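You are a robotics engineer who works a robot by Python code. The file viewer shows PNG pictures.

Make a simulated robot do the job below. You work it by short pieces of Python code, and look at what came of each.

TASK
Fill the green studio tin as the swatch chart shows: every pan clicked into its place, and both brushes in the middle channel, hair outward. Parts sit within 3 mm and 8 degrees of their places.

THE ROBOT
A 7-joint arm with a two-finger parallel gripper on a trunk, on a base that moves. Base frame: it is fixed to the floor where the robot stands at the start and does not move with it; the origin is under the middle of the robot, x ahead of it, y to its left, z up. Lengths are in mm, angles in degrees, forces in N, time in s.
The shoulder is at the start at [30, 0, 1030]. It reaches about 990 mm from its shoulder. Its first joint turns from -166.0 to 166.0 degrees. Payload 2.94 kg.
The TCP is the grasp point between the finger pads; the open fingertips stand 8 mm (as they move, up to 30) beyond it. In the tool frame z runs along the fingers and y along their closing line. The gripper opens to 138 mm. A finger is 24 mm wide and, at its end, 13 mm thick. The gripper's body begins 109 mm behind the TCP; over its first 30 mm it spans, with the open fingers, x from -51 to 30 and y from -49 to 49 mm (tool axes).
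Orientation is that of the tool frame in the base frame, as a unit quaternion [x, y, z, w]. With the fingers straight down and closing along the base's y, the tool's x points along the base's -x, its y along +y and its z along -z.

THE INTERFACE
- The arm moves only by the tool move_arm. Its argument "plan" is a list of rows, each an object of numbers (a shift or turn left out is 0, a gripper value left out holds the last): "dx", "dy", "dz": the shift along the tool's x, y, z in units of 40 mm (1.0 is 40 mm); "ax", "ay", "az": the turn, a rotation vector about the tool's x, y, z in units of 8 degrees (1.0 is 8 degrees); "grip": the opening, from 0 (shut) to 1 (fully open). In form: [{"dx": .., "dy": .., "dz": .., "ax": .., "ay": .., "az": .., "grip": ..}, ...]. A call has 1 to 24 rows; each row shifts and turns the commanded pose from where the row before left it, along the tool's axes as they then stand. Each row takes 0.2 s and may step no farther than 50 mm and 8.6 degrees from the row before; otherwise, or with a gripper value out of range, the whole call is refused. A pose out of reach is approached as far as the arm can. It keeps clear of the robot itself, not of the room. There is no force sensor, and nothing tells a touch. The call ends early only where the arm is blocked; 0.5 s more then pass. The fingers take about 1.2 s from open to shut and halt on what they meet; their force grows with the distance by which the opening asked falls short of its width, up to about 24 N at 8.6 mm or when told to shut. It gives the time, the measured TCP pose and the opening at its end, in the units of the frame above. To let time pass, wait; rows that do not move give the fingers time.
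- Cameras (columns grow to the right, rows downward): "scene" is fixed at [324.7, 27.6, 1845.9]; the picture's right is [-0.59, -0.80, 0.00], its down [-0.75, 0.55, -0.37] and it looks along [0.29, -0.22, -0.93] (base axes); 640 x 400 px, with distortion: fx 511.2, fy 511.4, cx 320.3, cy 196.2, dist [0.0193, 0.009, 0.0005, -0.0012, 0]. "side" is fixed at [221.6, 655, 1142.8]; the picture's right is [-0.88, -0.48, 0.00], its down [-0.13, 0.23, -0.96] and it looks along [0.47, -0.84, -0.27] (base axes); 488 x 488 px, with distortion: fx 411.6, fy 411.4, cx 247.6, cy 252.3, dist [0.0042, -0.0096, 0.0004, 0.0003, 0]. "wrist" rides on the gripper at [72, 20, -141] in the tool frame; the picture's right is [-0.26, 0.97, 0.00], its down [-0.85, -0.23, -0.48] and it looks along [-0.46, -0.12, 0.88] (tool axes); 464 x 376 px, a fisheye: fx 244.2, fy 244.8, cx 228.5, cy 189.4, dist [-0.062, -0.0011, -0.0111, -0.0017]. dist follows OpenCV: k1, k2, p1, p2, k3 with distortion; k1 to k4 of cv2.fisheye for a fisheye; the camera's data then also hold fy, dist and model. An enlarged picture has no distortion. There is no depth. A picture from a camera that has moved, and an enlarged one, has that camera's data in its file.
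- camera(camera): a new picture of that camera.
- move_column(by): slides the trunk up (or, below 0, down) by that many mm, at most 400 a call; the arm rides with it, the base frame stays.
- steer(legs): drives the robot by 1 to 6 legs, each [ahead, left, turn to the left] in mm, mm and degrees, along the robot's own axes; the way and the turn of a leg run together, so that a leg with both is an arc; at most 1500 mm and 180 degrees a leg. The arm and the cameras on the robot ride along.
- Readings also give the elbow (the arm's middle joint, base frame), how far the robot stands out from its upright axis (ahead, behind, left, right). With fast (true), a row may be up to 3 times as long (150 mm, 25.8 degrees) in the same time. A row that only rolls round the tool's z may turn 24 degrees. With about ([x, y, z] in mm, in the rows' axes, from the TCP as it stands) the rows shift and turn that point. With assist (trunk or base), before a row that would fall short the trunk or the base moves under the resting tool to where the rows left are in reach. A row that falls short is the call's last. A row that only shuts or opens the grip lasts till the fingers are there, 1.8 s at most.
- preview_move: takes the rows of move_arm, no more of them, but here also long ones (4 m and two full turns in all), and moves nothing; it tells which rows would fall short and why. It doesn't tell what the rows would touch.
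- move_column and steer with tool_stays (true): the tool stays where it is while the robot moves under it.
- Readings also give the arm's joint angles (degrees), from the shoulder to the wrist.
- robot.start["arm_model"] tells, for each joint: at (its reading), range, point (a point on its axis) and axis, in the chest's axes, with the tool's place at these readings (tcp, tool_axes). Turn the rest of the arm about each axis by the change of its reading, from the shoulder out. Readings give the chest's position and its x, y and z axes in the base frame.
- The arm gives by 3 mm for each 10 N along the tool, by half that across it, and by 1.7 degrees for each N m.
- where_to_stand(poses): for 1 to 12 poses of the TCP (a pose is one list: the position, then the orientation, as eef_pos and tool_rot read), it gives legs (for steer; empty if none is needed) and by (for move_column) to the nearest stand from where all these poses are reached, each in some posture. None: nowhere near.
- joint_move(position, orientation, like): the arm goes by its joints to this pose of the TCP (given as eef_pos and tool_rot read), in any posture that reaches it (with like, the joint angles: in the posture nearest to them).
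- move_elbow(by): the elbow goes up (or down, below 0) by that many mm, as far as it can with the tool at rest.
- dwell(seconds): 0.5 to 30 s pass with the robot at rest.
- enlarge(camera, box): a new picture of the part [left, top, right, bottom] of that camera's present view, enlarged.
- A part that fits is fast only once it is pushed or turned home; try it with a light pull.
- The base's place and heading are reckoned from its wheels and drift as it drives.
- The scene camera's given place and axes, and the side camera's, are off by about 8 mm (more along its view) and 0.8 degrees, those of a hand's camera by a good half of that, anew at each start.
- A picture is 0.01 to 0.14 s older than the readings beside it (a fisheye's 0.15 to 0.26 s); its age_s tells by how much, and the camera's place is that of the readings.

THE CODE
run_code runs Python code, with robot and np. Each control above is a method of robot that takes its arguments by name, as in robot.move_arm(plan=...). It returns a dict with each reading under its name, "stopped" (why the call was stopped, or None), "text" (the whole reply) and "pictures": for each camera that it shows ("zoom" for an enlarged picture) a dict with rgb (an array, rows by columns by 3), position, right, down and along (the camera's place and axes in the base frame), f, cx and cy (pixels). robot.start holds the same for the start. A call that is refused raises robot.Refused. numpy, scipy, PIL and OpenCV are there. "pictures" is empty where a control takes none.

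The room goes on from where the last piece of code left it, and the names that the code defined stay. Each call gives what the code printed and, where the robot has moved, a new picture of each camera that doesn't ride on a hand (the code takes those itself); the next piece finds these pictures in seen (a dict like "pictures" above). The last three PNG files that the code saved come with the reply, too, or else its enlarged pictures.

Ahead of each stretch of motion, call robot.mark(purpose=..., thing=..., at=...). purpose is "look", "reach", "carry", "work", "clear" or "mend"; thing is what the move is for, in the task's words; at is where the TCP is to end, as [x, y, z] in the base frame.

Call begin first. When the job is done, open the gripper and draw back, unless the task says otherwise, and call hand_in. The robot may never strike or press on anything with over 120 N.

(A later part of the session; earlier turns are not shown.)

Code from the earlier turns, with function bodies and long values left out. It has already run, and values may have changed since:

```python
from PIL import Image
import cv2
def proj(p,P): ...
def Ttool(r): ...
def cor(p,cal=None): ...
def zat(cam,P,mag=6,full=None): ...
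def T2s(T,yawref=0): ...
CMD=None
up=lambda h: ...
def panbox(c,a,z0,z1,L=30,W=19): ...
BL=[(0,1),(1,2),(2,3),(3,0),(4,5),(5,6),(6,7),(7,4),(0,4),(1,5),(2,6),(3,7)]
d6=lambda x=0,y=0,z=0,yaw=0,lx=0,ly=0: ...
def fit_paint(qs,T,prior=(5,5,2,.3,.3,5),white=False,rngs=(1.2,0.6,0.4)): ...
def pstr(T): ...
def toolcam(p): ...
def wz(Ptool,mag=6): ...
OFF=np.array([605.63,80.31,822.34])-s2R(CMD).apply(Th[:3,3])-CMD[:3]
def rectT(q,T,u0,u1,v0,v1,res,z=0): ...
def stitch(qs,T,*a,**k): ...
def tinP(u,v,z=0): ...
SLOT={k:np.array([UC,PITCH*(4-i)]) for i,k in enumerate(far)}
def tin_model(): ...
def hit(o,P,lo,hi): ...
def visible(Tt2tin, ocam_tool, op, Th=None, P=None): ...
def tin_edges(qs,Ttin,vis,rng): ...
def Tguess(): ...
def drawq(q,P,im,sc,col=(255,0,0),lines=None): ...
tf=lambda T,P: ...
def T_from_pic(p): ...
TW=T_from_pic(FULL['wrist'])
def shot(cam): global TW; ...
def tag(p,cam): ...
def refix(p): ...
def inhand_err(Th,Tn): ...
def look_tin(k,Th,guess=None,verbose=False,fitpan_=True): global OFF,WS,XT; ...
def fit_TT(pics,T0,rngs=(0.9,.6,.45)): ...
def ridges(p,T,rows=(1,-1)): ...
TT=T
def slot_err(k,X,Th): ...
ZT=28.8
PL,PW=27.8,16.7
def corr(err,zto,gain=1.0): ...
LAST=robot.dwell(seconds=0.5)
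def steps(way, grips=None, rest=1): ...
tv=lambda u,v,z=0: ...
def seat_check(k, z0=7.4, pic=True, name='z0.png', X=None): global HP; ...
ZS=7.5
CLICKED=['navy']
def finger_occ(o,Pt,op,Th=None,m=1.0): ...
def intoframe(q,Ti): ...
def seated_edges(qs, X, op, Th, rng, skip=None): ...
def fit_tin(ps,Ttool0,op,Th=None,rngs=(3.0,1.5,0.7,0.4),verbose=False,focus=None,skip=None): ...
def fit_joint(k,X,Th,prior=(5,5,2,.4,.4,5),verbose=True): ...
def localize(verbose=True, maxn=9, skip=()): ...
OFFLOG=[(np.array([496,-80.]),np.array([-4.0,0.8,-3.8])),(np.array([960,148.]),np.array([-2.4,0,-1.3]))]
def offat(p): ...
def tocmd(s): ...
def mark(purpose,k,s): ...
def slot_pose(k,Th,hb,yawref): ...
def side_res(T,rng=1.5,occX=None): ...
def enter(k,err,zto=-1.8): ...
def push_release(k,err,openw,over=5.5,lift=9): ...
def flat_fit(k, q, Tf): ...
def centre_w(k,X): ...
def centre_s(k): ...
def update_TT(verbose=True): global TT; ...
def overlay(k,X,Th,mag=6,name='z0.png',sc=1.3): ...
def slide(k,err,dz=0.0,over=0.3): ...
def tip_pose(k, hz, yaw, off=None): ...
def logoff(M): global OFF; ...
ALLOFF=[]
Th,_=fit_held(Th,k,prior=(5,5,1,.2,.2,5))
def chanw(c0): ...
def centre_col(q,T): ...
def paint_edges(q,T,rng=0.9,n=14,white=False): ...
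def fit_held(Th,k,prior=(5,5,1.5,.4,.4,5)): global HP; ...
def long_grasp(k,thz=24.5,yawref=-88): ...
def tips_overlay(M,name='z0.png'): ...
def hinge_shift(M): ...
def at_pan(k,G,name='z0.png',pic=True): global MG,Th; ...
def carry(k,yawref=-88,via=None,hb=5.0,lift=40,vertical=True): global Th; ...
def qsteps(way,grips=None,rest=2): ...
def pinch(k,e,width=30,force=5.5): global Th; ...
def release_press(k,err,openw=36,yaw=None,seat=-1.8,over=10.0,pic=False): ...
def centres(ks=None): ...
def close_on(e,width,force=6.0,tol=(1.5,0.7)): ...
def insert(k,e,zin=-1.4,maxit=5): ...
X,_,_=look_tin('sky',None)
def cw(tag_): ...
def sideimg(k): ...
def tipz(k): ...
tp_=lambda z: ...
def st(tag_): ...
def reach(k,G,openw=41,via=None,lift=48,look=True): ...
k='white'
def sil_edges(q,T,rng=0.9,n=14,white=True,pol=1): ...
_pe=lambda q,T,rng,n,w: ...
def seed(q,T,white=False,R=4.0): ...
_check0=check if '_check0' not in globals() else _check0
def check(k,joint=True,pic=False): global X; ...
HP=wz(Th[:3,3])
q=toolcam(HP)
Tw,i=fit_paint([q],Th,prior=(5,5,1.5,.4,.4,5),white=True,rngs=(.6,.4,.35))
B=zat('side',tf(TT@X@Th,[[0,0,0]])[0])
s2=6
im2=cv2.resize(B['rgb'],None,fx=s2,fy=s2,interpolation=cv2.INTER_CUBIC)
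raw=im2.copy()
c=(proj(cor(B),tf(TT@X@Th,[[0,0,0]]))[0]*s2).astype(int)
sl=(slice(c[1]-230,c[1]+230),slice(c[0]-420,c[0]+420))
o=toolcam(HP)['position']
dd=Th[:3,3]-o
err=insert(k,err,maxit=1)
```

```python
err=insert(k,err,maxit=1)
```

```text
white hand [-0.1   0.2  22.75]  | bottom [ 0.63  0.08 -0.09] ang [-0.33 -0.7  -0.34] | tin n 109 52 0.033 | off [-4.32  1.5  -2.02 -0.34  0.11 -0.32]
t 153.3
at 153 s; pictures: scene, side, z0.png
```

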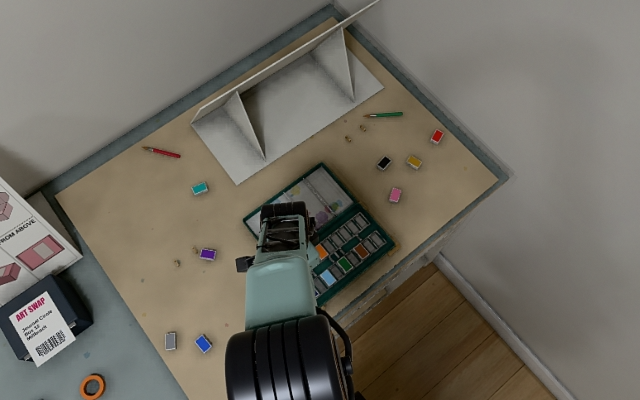

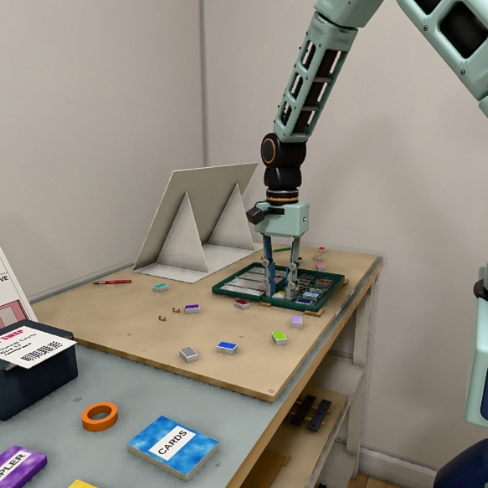

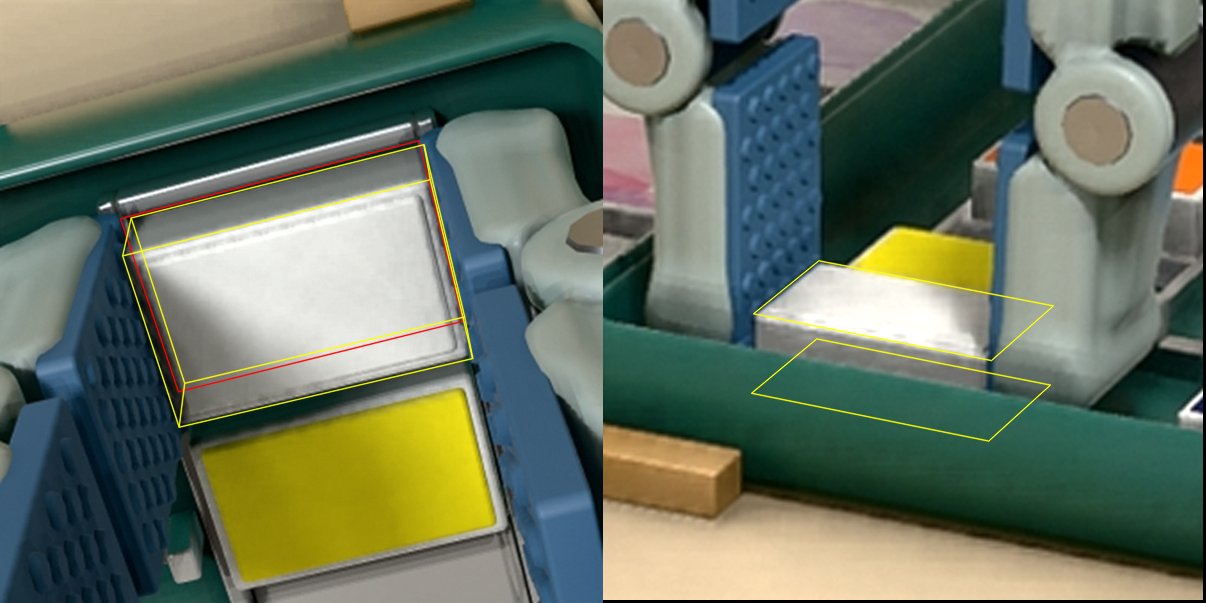

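```python
def slide_in(k,e,pre,zin=-1.4):
    c=e.copy()
    if abs(c[3])<0.45:c[3]=0
    d=np.array([-(x+np.sign(x)*0.2) if abs(x)>0.3 else -x*0.5 for x in c[:2]]);b=CMD+d6(yaw=-c[3])
    qsteps([b+tv(*(d*.3),pre+0.2),b+tv(*d,pre+0.2),b+tv(*d,pre-0.6),b+tv(*d,pre+zin)])
    e=check(k);overlay(k,X,Th);return e
err=slide_in(k,err,1.3)
```

```text
white hand [-0.1   0.2  22.75]  | bottom [ 0.07 -0.03 -0.61] ang [-0.33 -0.67 -0.35] | tin n 113 54 0.033 | off [-4.03  1.44 -2.43 -0.33  0.08 -0.33]
at 155 s; pictures: scene, side, z0.png
```

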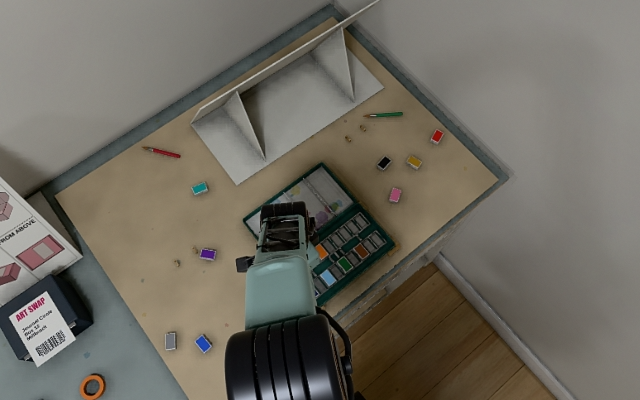

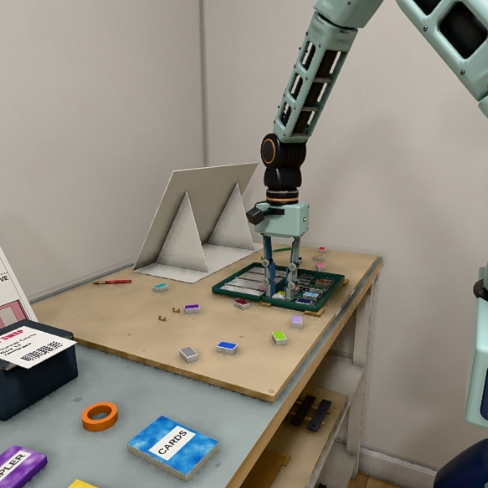

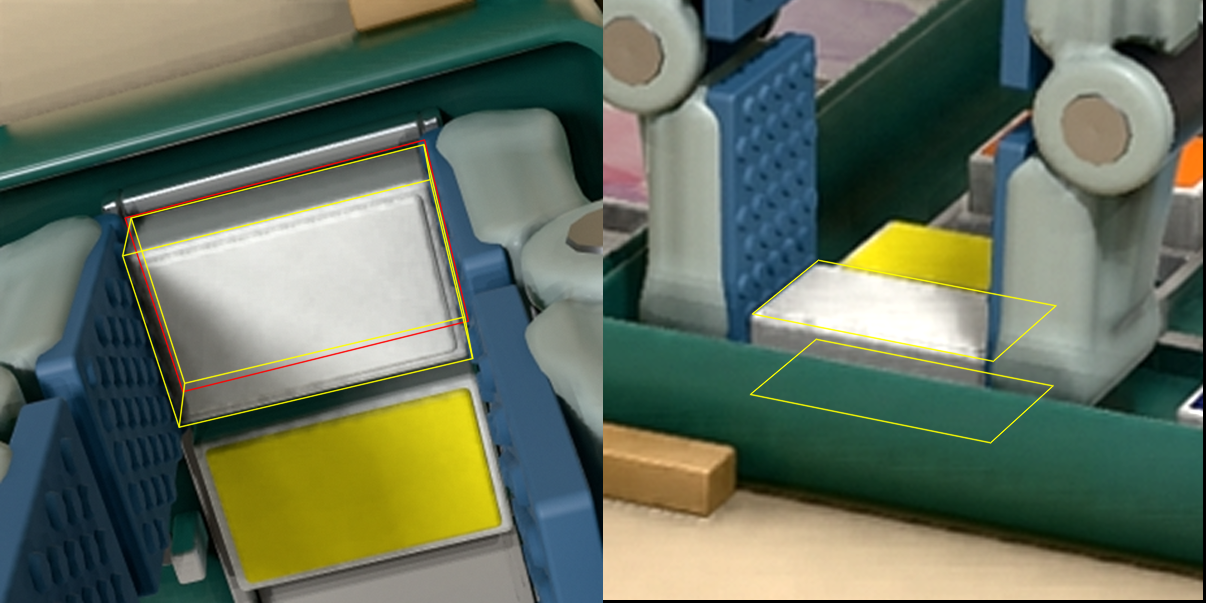

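```python
qsteps([CMD+up(-1.5)]);err=check(k)
```

```text
white hand [-0.1   0.2  22.75]  | bottom [-0.15  0.12 -1.68] ang [-0.3  -0.8  -0.41] | tin n 112 53 0.037 | off [-4.34  1.62 -2.   -0.31  0.22 -0.39]
at 155 s; pictures: scene, side, z0.png
```

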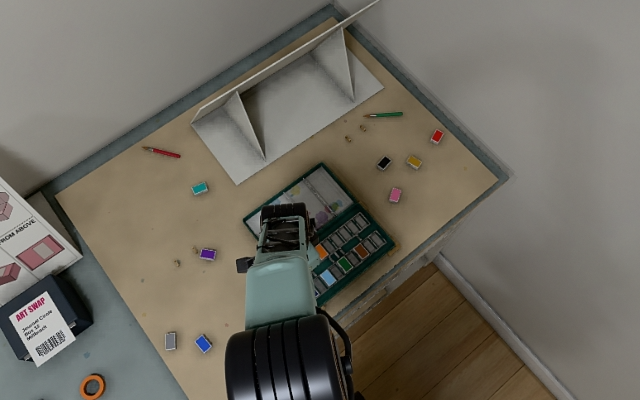

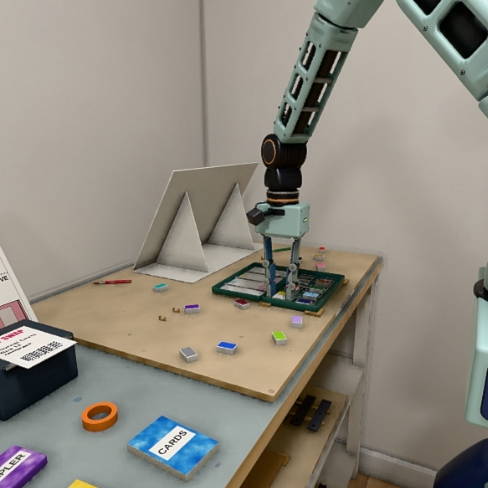

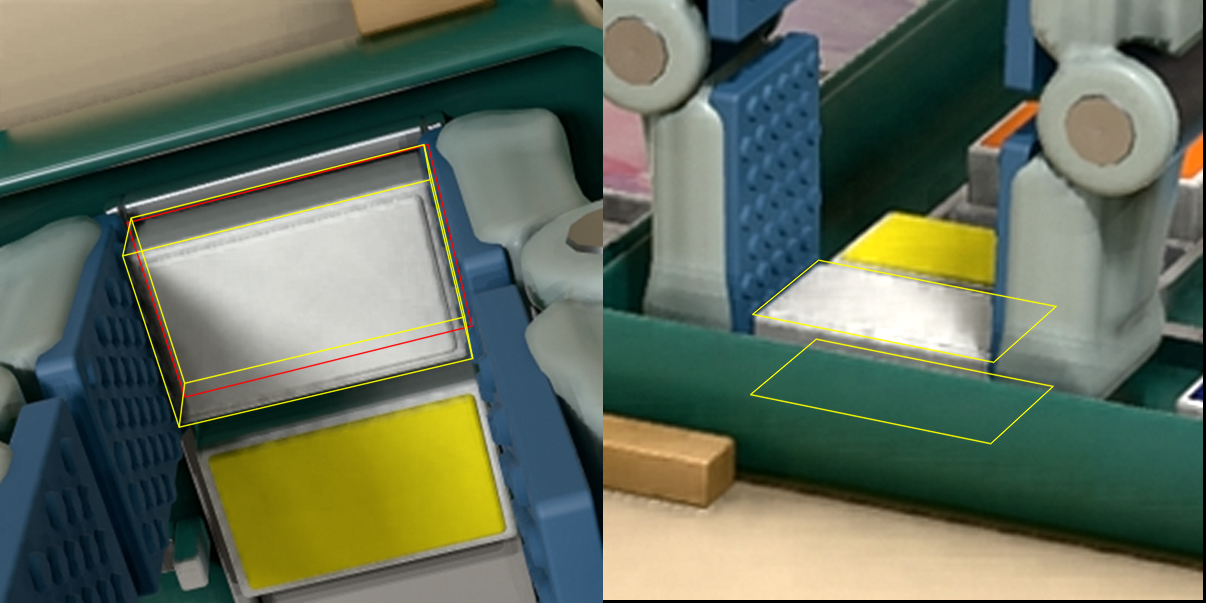

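```python
release_press(k,err,pic=True)
print({n:SLOT[n] for n in SLOT})
```

```text
pressed white tip [-0.25  1.19 -3.17] give [-0.5  1.2  6.8] open 0.0
{'white': array([25.9, 88. ]), 'yellow': array([25.9, 66. ]), 'ochre': array([25.9, 44. ]), 'orange': array([25.9, 22. ]), 'red': array([25.9,  0. ]), 'pink': array([ 25.9, -22. ]), 'wine': array([ 25.9, -44. ]), 'lav': array([ 25.9, -66. ]), 'purple': array([ 25.9, -88. ]), 'navy': array([-25.9,  88. ]), 'blue': array([-25.9,  66. ]), 'sky': array([-25.9,  44. ]), 'teal': array([-25.9,  22. ]), 'green': array([-25.9,   0. ]), 'lime': array([-25.9, -22. ]), 'brown': array([-25.9, -44. ]), 'grey': array([-25.9, -66. ]), 'black': array([-25.9, -88. ])}
at 159 s; pictures: scene, side, z1.png
```

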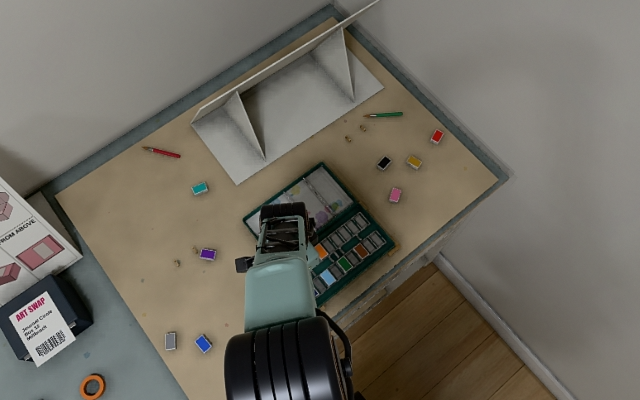

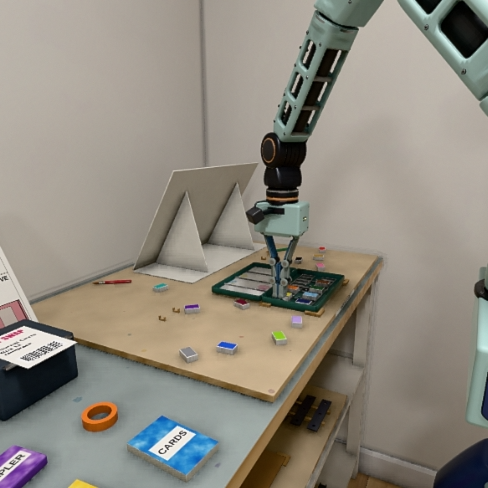

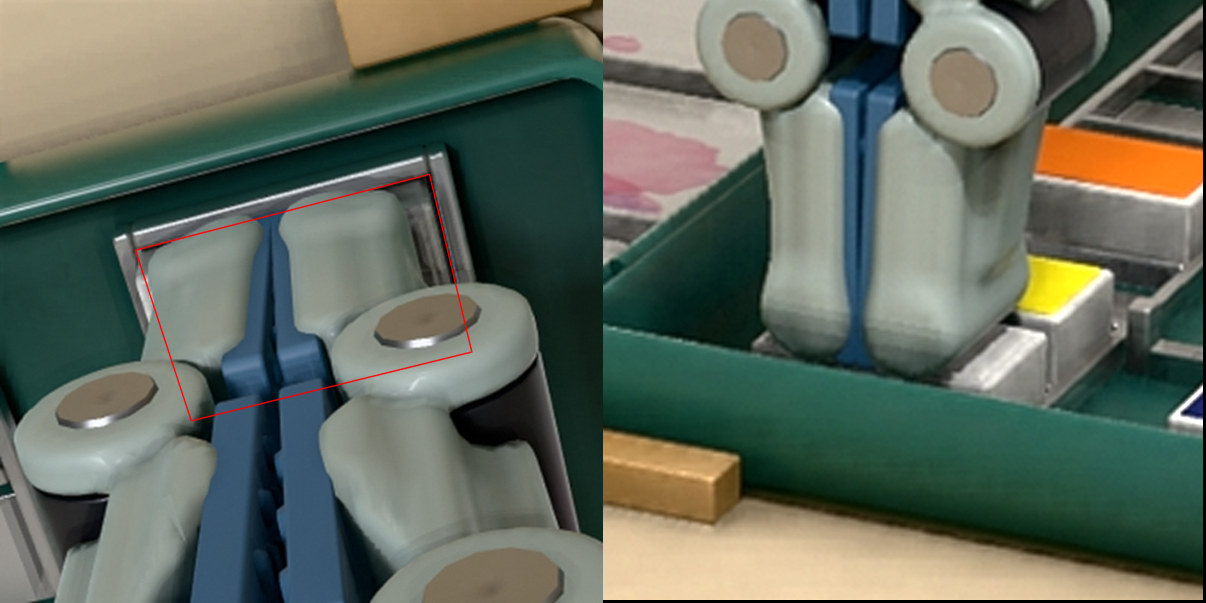

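```python
k='wine';G=long_grasp(k,thz=24);print(G);e=reach(k,G)
WR=1.2
update_TT();centres()
```

```text
[ 610.01  -23.88  847.66 -110.58    0.      0.  ]
t 161.0 q [6.2, 40.4, -12.9, 102.2, 13.2, 38.9, 84.3] open 40.7
wine v [-0.12  0.03  0.19] hinge [] size z 25.7 [56] [0.008] | hand err [-0.41  2.23  1.54 -0.25 -0.07 -0.14] in hand [-1.88  1.38 25.55]
tin moved [ 0.77 -0.01] -0.16 n 669 243
  centres: navy [ 0.02  0.14 -0.06]; brown [-0.02 -0.04 -0.11]; green [-0.01  0.09  0.37]; orange [0.02 0.06 0.22]; yellow [ 0.09  0.06 -0.23]; sky [0.02 0.07 0.03]
at 161 s; pictures: scene, side, z0.png
```

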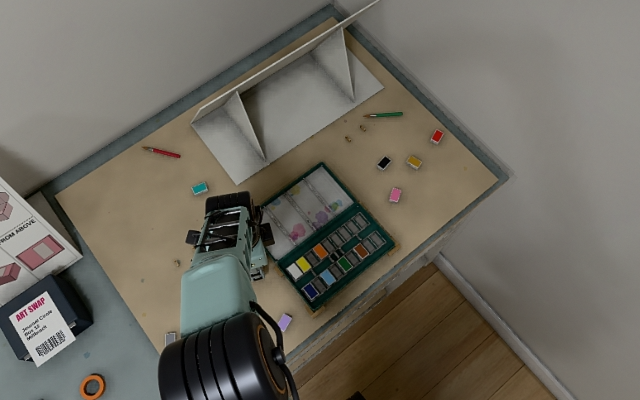

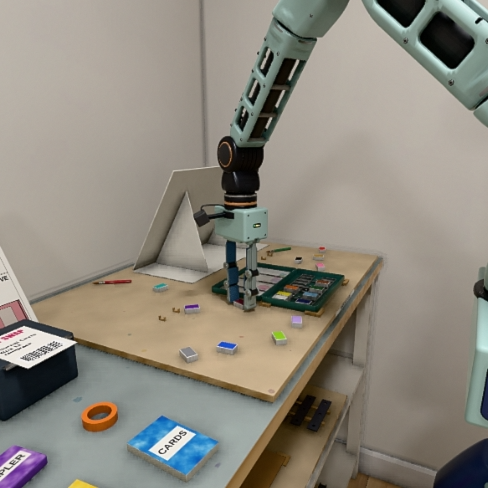

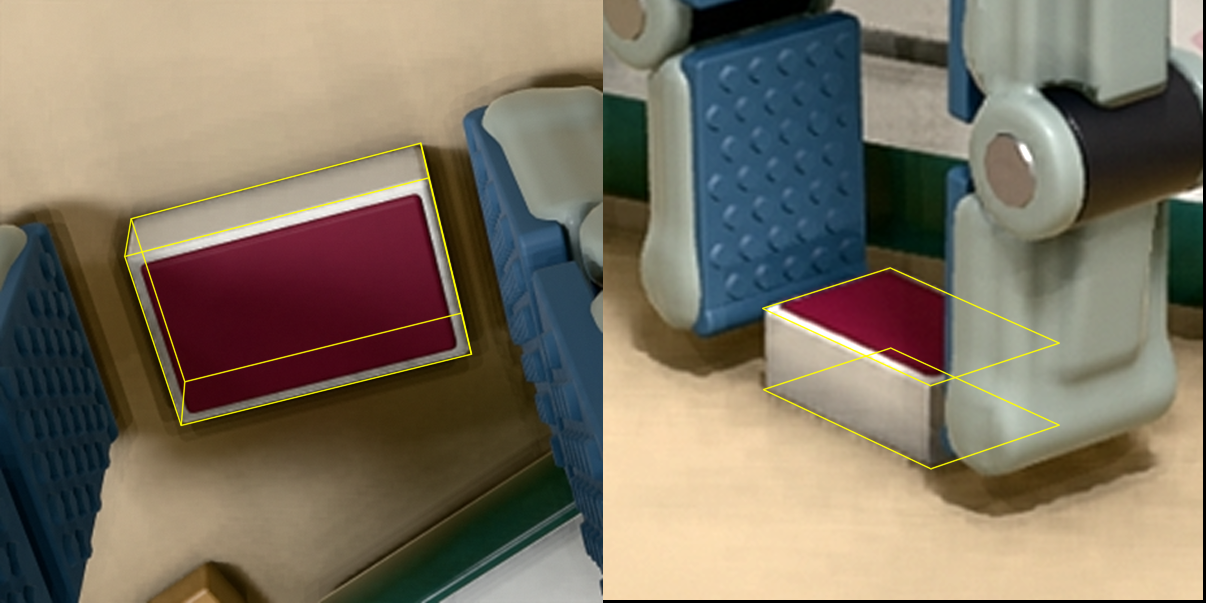

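```python
print(ALLOFF)
def show_slot(k,name='a.png',mag=6):
    q=cor(zat('scene',tinP(*SLOT[k],ZS)));s=4;im=cv2.resize(q['rgb'],None,fx=s,fy=s,interpolation=cv2.INTER_CUBIC);raw=im.copy()
    drawq(q,tf(TT,panbox(SLOT[k],0,ZS-.4,ZS-.4)),im,s,(255,0,0),BL[:4]);c=(proj(q,[tinP(*SLOT[k],ZS)])[0]*s).astype(int);sl=(slice(c[1]-300,c[1]+300),slice(c[0]-300,c[0]+300))
    Image.fromarray(np.hstack([raw[sl],im[sl]])).save(name)
show_slot('white');print(centre_s('white'))
pinch(k,e);err=carry(k)
```

```text
[(array([857., 207., 847.]), array([-5. ,  1. , -3.8])), (array([ 548., -144.,  856.]), array([-5.7,  1.3, -1.8])), (array([778., 193., 848.]), array([-4.7,  1.4, -3.3])), (array([778., 192., 846.]), array([-5.5,  0.5, -4.8])), (array([810., 134., 847.]), array([-4.8,  0.6, -3.3])), (array([782.,  51., 850.]), array([-4.9,  2.7, -1.2])), (array([610., -22., 849.]), array([-5.1,  3.1, -2.3]))]
(array([0.1 , 0.03, 0.11]), 41, 0.133)
open 29.9
held [ 0.96  0.16 24.46] [56] [0.007]
t 165.3 q [32.1, 42.3, -8.0, 94.5, 7.8, 43.5, 44.5] open 29.9
  wine ERR [-1.04  0.88  5.31  0.02 -0.11 -0.21] wrist [-1.09  0.58  4.58] hand [ 1.24  0.22 23.86] [56] [0.005] tin 449 184 0.09 off [-5.7  1.4 -4.1]
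at 165 s; pictures: scene, side, a.png
```

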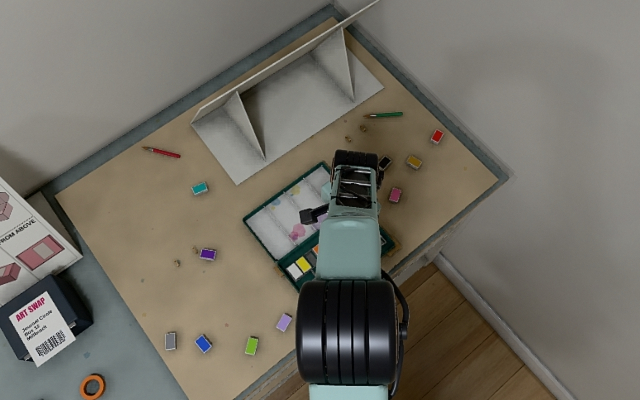

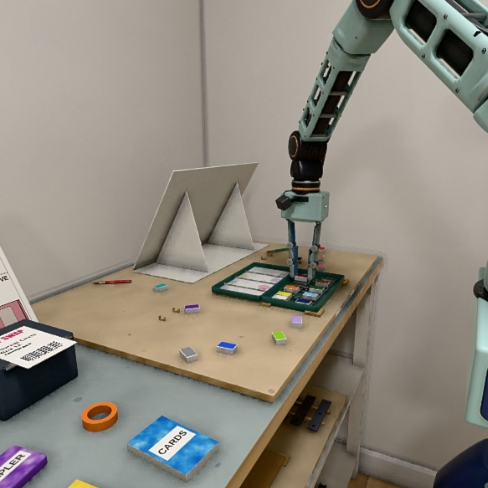

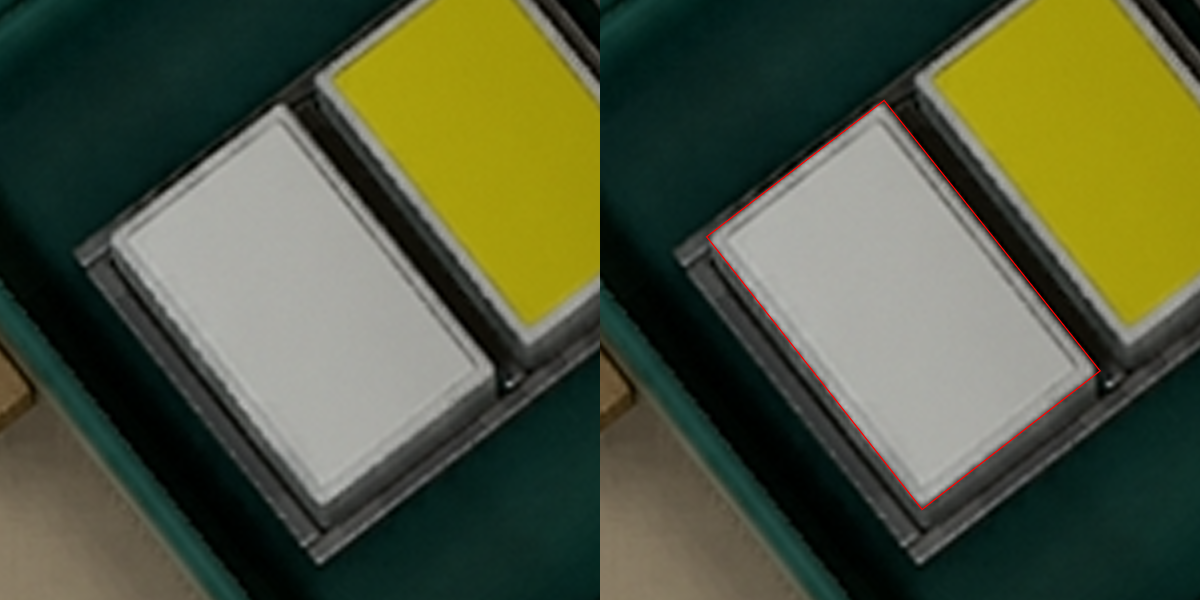

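```python
CLICKED.append('white') if 'white' not in CLICKED else None
err=insert(k,err)
```

```text
wine ERR [ 0.    0.22  2.35  0.01 -0.18 -0.24] wrist [-0.06 -0.05  1.69] hand [ 1.2   0.2  23.97] [56] [0.006] tin 441 185 0.09 off [-5.3  1.4 -3.3]
  wine ERR [ 0.5   0.19 -0.34  0.01 -0.19 -0.34] wrist [ 0.43 -0.06 -0.93] hand [ 1.16  0.19 24.05] [56] [0.006] tin 444 187 0.09 off [-4.5  1.5 -2.2]
  wine ERR [ 0.66  0.6   0.05  0.08 -0.11 -0.29] wrist [ 0.62  0.33 -0.61] hand [ 1.19  0.2  23.99] [56] [0.005] tin 452 189 0.1 off [-3.6  2.  -1.5]
  wine ERR [-1.57 -0.32  0.7   0.03  0.04 -0.3 ] wrist [-1.61 -0.59  0.06] hand [ 1.19  0.21 24.  ] [56] [0.007] tin 436 179 0.09 off [-5.   1.8 -1.3]
  wine ERR [-1.12  0.41  0.53  0.    0.03 -0.27] wrist [-1.16  0.22  0.06] hand [ 1.13  0.19 24.13] [56] [0.007] tin 441 182 0.09 off [-5.7  1.9 -1.5]
t 170.8
at 171 s; pictures: scene, side, z0.png
```

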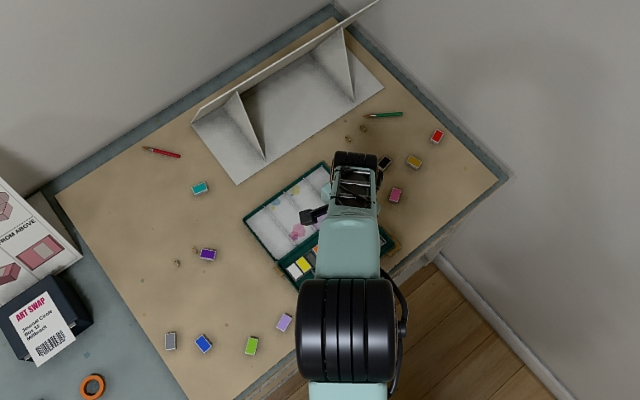

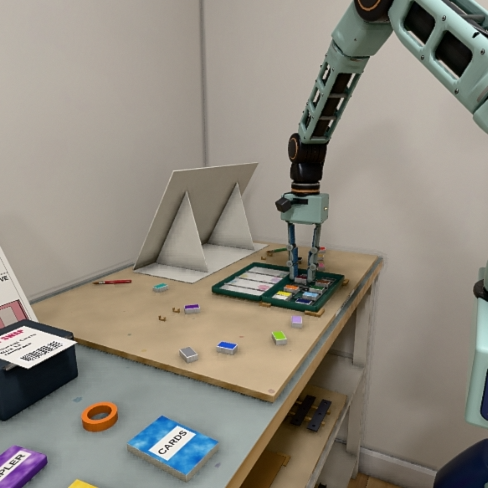

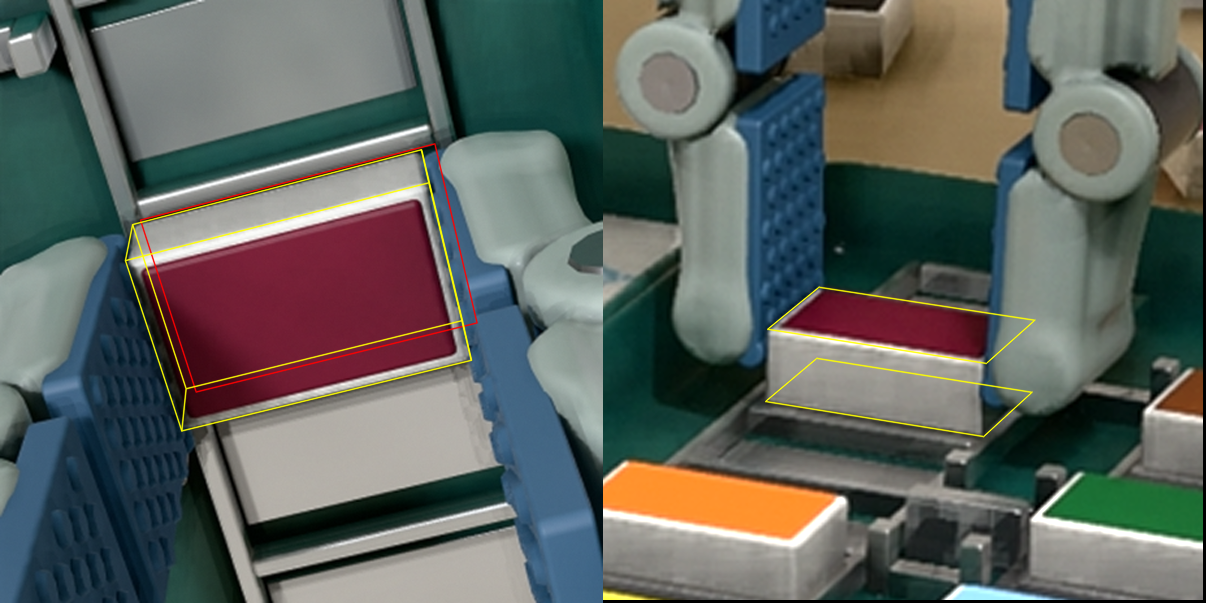

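```python
def sweep_in(k,e,pre,light=0.9,over=0.3,down=0.8):
    # slide under light contact toward the slot's middle; pre = present preload in mm
    d=np.array([-(x+np.sign(x)*over) if abs(x)>0.3 else -x*0.7 for x in e[:2]]);b=CMD.copy();z=pre-light
    qsteps([b+tv(*(d*.3),z),b+tv(*(d*.65),z),b+tv(*d,z),b+tv(*d,z-down*.4),b+tv(*(d*.9),z-down)])
    e=check(k);overlay(k,X,Th);return e
err=sweep_in(k,np.array([-1.14,0.3,0.06,0]),2.0)
```

```text
wine ERR [ 1.49  0.07  0.84  0.   -0.08 -0.25] wrist [ 1.43 -0.18  0.23] hand [ 1.17  0.2  24.04] [56] [0.006] tin 453 189 0.11 off [-4.4  1.8 -1.6]
at 172 s; pictures: scene, side, z0.png
```

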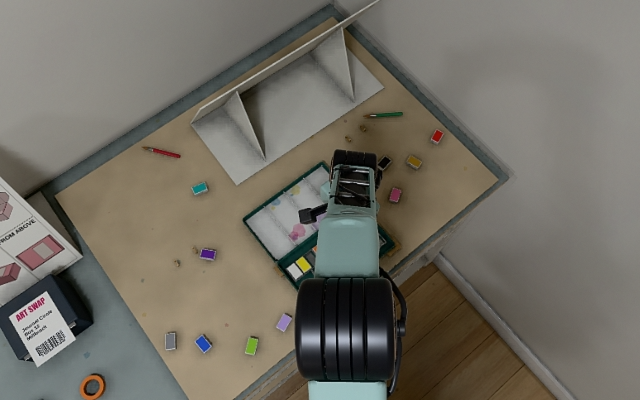

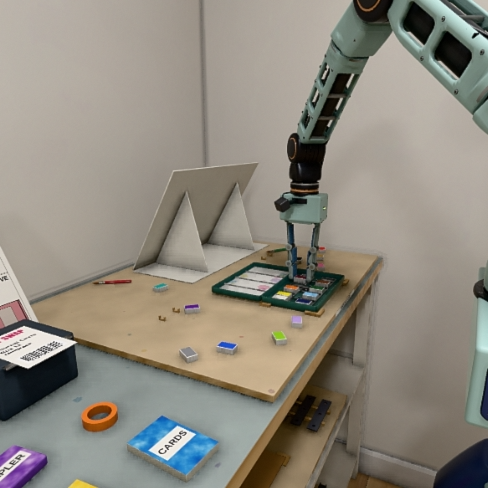

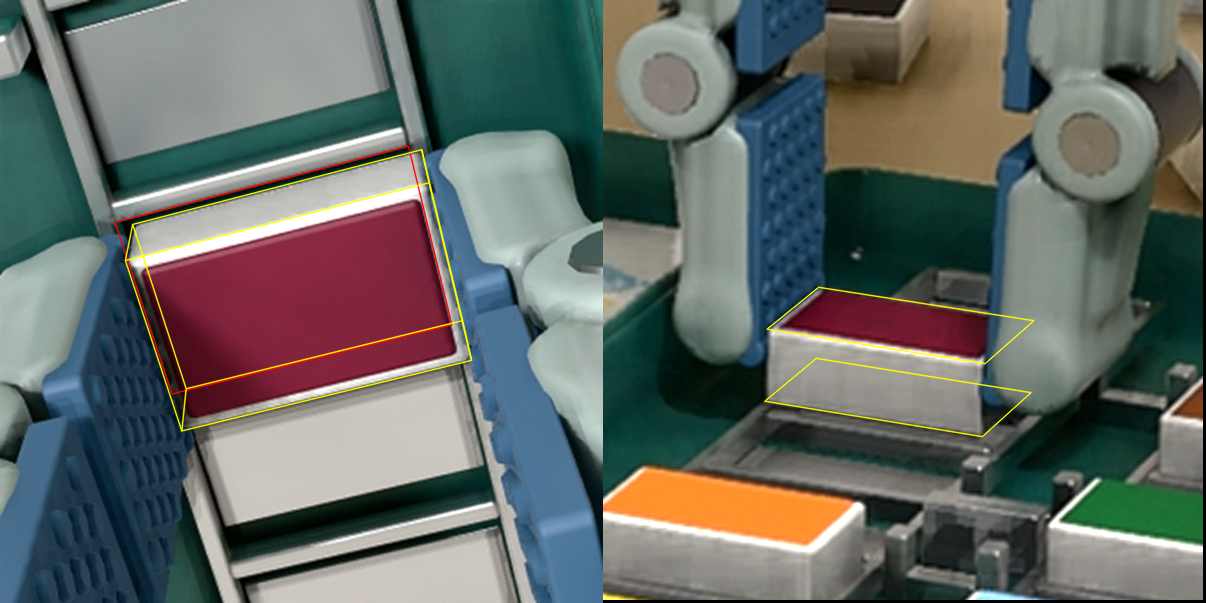

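```python
b=CMD.copy();qsteps([b+tv(-.4,.1,2.0),b+tv(-.9,.3,3.2),b+tv(-.9,.3,2.6)]);err=check(k)
print(T2s(TW,CMD[3])-CMD,T2s(Ttool(LAST),CMD[3])-CMD)
```

```text
wine ERR [ 0.66  1.07  2.69  0.02 -0.07 -0.24] wrist [0.6  0.77 1.97] hand [ 1.2   0.21 23.96] [56] [0.007] tin 443 189 0.09 off [-4.4  2.4 -2.4]
[-4.39  3.92 -1.67  0.06  0.23  0.02] [-1.4   4.09 -1.48  0.16  0.24 -0.08]
at 173 s; pictures: scene, side, 1537_zoom.png, 1538_zoom.png, 1539_zoom.png
```

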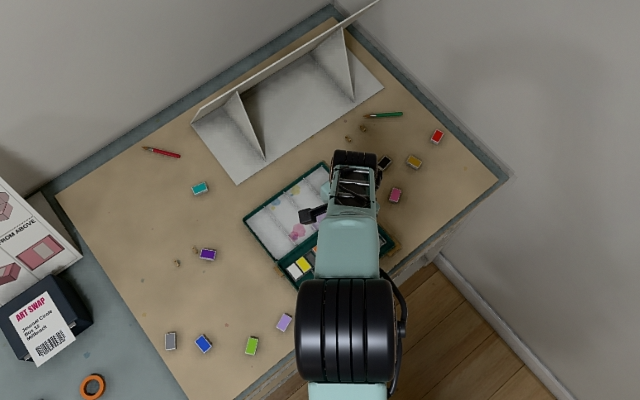

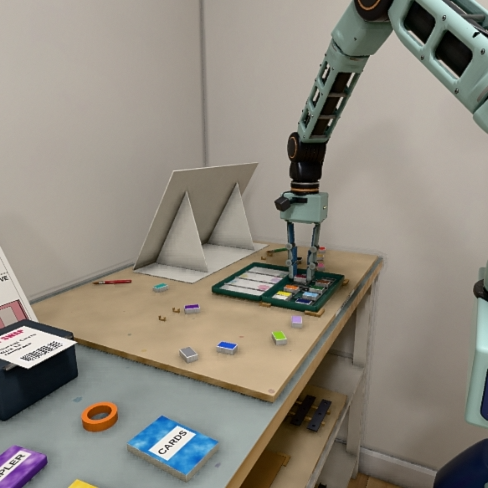

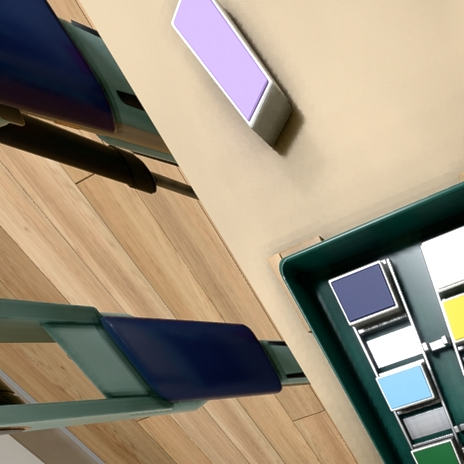

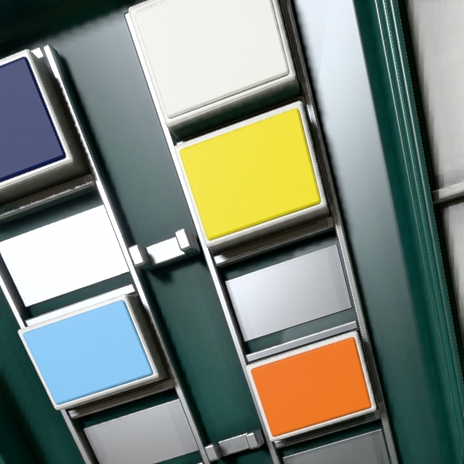

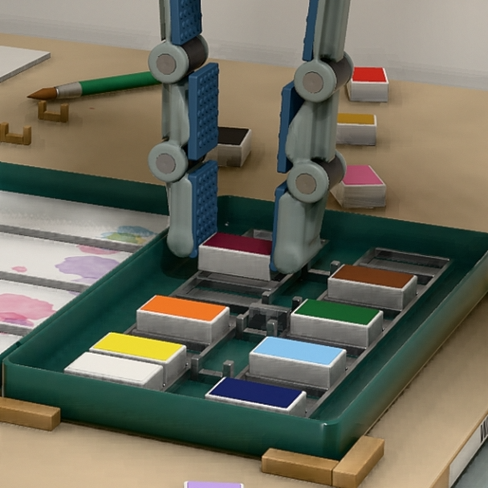

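```python
b=CMD.copy();qsteps([b+tv(-.6,-.9,-0.8),b+tv(-.6,-.9,-2.0),b+tv(-.6,-.9,-3.6)]);err=check(k);overlay(k,X,Th)
```

```text
wine ERR [-0.35 -0.41 -0.03 -0.01 -0.28 -0.27] wrist [-0.45 -0.7  -0.75] hand [ 1.21  0.21 23.92] [56] [0.007] tin 439 186 0.09 off [-4.8  1.8 -1.6]
at 175 s; pictures: scene, side, z0.png
```

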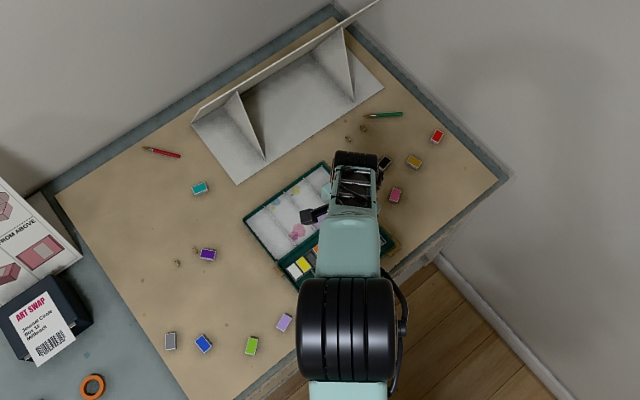

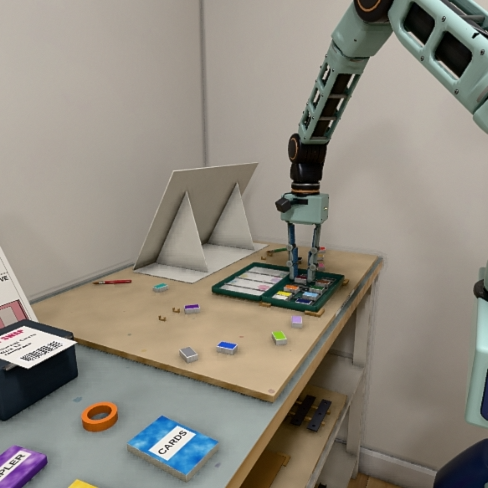

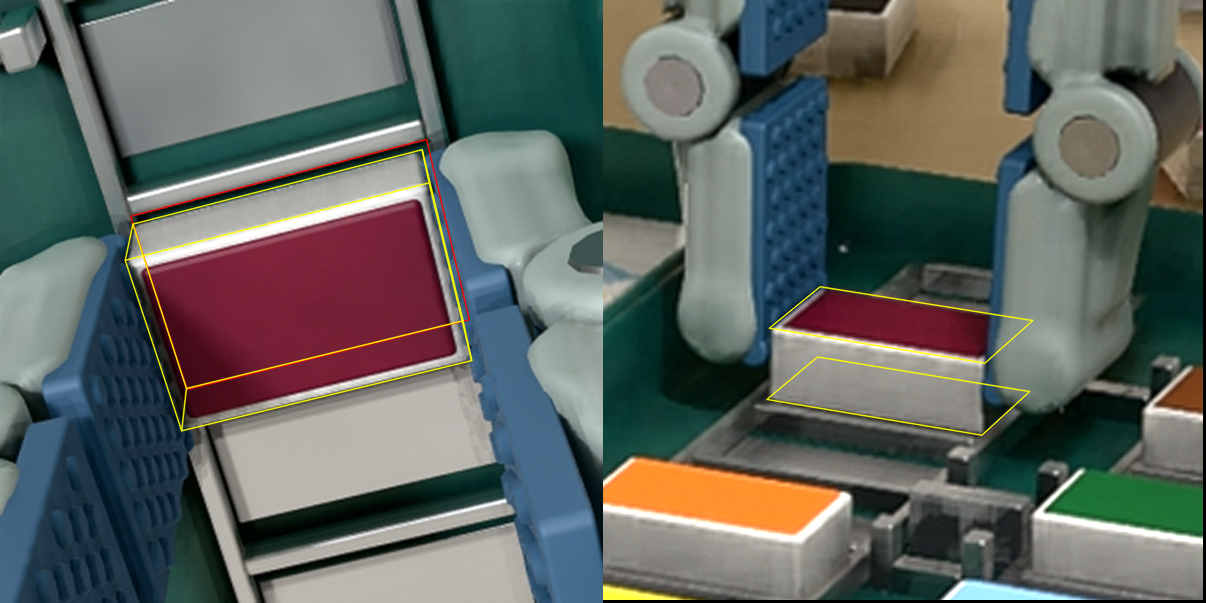

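```python
b=CMD.copy();qsteps([b+tv(.15,.35,-0.5),b+tv(.15,.35,-1.8)]);err=check(k);overlay(k,X,Th)
```

```text
wine ERR [ 0.1   0.1  -2.54  0.13 -0.43 -0.28] wrist [ 0.04 -0.2  -3.24] hand [ 1.21  0.22 23.85] [56] [0.007] tin 441 184 0.09 off [-4.6  2.  -2.3]
at 175 s; pictures: scene, side, z0.png
```

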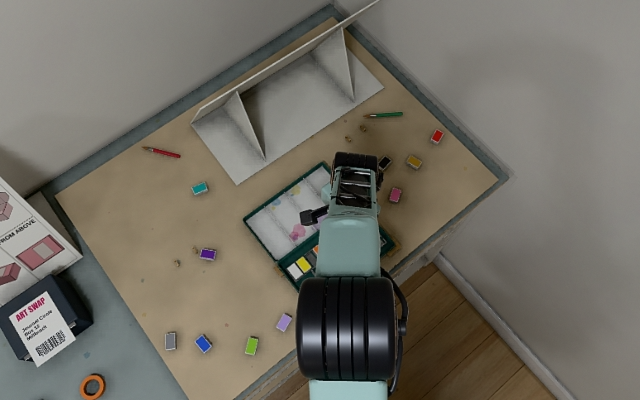

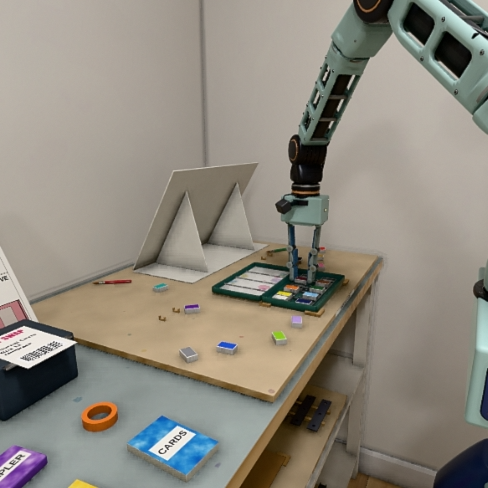

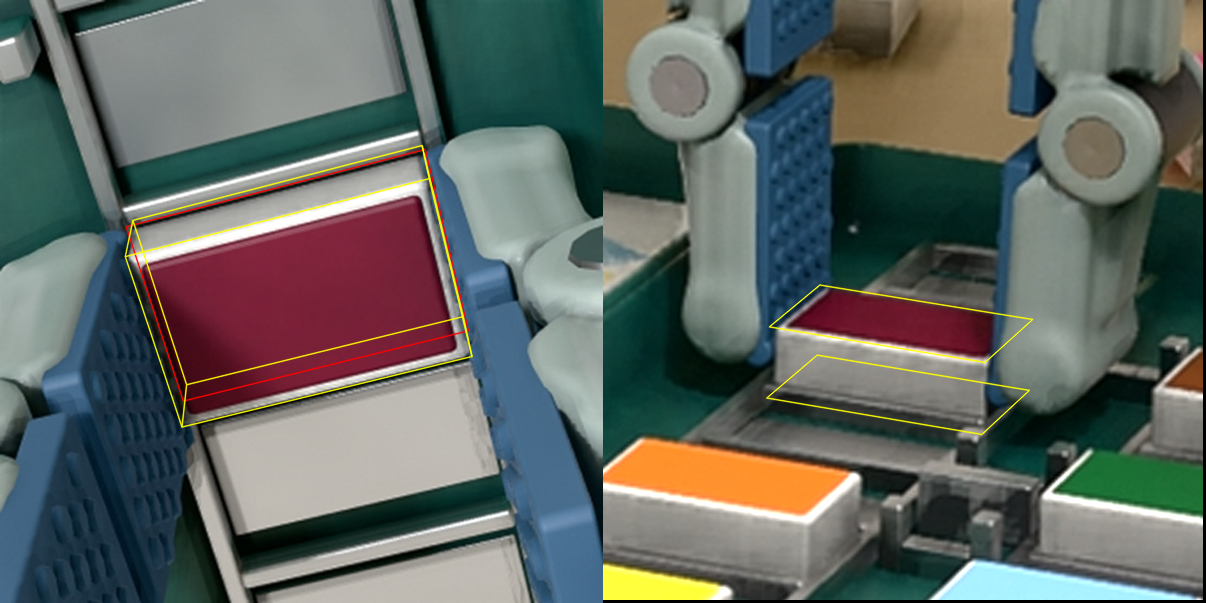

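```python
OFFT=np.array([-4.7,1.9,-2.6]);OFFLOG[:]=[(np.array([500.,-150]),OFFT.copy()),(np.array([610.,-22]),np.array([-5.,2.8,-2.3])),(np.array([782.,50]),np.array([-4.9,2.4,-2.3]))]
HIST=[]
def insert(k,e,zin=-2.0,maxit=4):
    pushed=False
    for it in range(maxit):
        HIST.append((k,e.copy(),OFF.copy()))
        lat=np.abs(e[:2]).max();pre=OFF[2]-OFFT[2]
        if e[2]<-0.8 and lat<0.8:break
        c=e.copy()
        if abs(c[3])<0.45:c[3]=0
        dev=(TT[:3,:3].T@(OFF-OFFT))[:2]
        if e[2]>2.6:
            c[:2]-=0.5*dev;qsteps([corr(c,(e[2]+1.5)/2),corr(c,1.4)])
        elif e[2]>0.4:
            c[:2]=0.8*(c[:2]-0.4*dev)
            if np.abs(c[:2]).max()>1.1:qsteps([corr(c,max(e[2]-.5,0.9))])
            else:qsteps([corr(c,min(e[2],0.9)),corr(c,-0.2),corr(c,zin)])
            pushed=False
        elif lat<0.6 and pre<1.5 and not pushed:
            d=-e[:2]*0.75;b=CMD.copy();qsteps([b+tv(*d,-0.3),b+tv(*d,-1.3)]);pushed=True
        else:
            d=-0.8*e[:2];b=CMD+d6(yaw=-c[3]);p=max(pre,0.6)
            qsteps([b+tv(*(d*.3),p+0.3),b+tv(*d,p+0.5),b+tv(*d,p-0.4),b+tv(*d,p+zin)]);pushed=False
        e=check(k)
    overlay(k,X,Th);print('t',LAST['clock']);return e
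release_press(k,err)
k='purple';G=long_grasp(k,thz=24);print(G);e=reach(k,G)
update_TT();centres()
```

```text
pressed wine tip [ 0.52 -0.35 -3.26] give [ 0.4 -0.3  6.7] open 0.0
[685.46  44.88 847.66 -46.14   0.     0.  ]
t 181.8 q [9.0, 46.6, 2.5, 87.6, -2.4, 45.3, 40.6] open 40.7
purple v [-0.08  0.   -0.41] hinge [array([-2. ,  1.5]), array([1., 2.])] size z 27.9 [56] [0.006] | hand err [1.81 2.31 3.51 0.09 0.45 0.05] in hand [-0.27 -2.88 27.49]
tin moved [-0.48 -0.08] -0.09 n 639 223
  centres: navy [ 0.04  0.08 -0.03]; brown [ 0.01  0.04 -0.13]; green [-0.    0.08  0.35]; orange [0.02 0.07 0.21]; yellow [ 0.08  0.05 -0.19]; sky [ 0.03  0.05 -0.03]; wine [ 0.06 -0.07  0.08]
at 182 s; pictures: scene, side, z0.png
```

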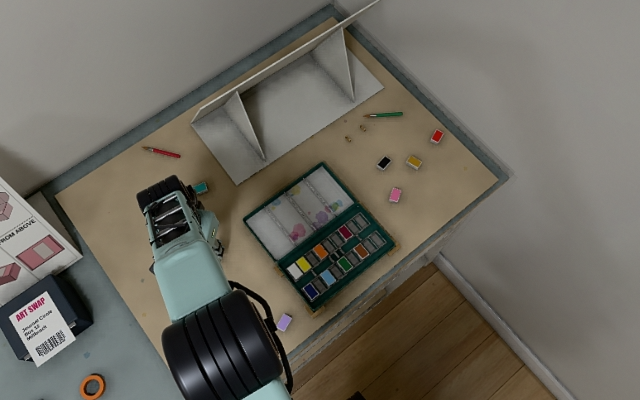

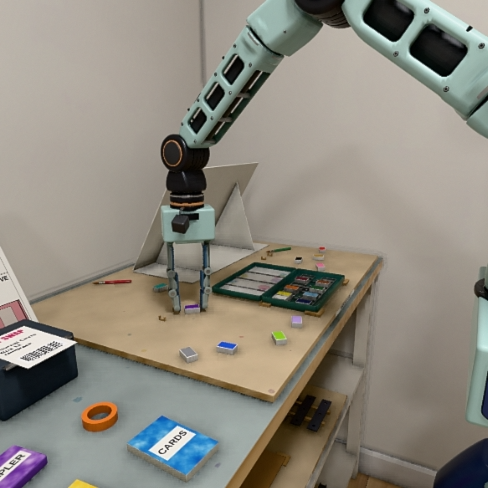

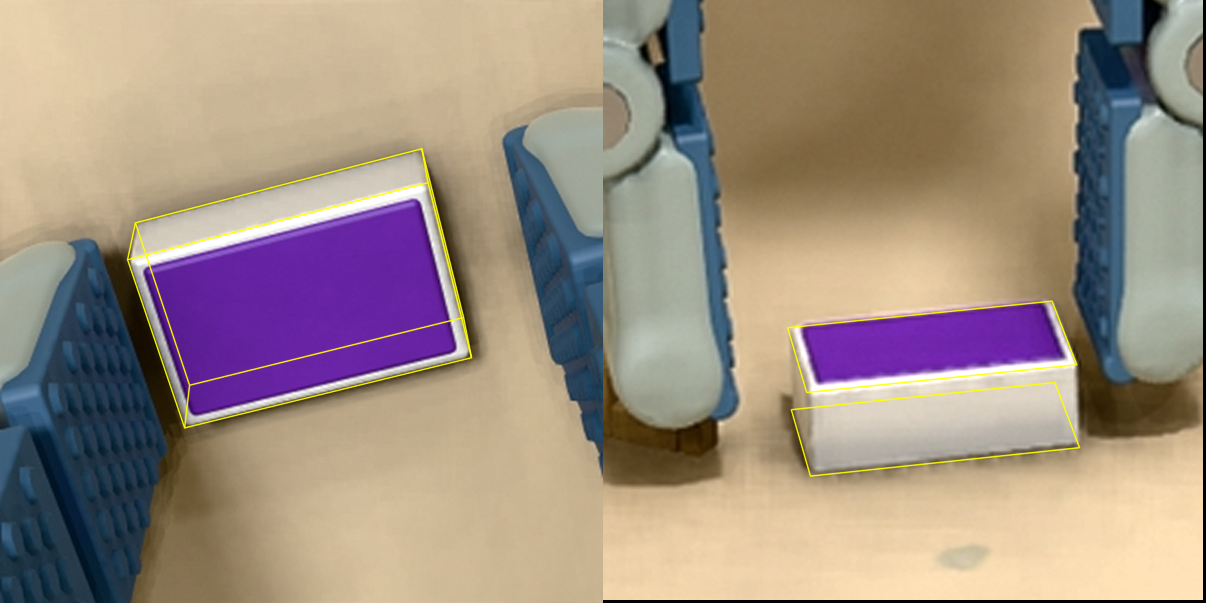

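```python
B=zat('side',[700,75,820]);im=cv2.resize(B['rgb'],None,fx=2,fy=2,interpolation=cv2.INTER_CUBIC)
op=LAST['opening'];drawq(cor(B),tf(MG,[[12,op/2,ZT],[-12,op/2,ZT],[-12,op/2+13,ZT],[12,op/2+13,ZT]]),im,2,(255,255,0),BL[:4]);Image.fromarray(im).save('a.png')
p=wz([0,30,28],4);Image.fromarray(cv2.resize(p['rgb'],None,fx=2,fy=2,interpolation=cv2.INTER_CUBIC)).save('b.png')
print(tf(MG,[[12,op/2,ZT],[-12,op/2,ZT],[-12,op/2+13,ZT],[12,op/2+13,ZT]]))
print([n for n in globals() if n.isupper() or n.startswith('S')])
```

```text
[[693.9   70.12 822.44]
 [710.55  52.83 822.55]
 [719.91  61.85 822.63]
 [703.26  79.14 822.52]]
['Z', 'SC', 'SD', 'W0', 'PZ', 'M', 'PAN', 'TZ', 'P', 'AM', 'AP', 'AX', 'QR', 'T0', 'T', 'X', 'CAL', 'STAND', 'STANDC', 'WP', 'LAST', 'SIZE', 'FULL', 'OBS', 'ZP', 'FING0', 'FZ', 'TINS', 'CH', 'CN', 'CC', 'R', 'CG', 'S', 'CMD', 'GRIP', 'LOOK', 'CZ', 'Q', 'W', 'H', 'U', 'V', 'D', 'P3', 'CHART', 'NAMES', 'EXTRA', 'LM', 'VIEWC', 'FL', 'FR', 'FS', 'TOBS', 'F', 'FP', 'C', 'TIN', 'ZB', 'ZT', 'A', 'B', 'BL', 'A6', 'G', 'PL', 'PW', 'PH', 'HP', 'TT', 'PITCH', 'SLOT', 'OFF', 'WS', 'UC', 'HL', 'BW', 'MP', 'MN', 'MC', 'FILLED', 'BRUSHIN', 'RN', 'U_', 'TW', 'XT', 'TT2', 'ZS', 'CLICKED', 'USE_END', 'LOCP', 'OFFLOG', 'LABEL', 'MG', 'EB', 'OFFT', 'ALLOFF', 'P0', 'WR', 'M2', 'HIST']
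at 182 s; pictures: a.png, b.png
```

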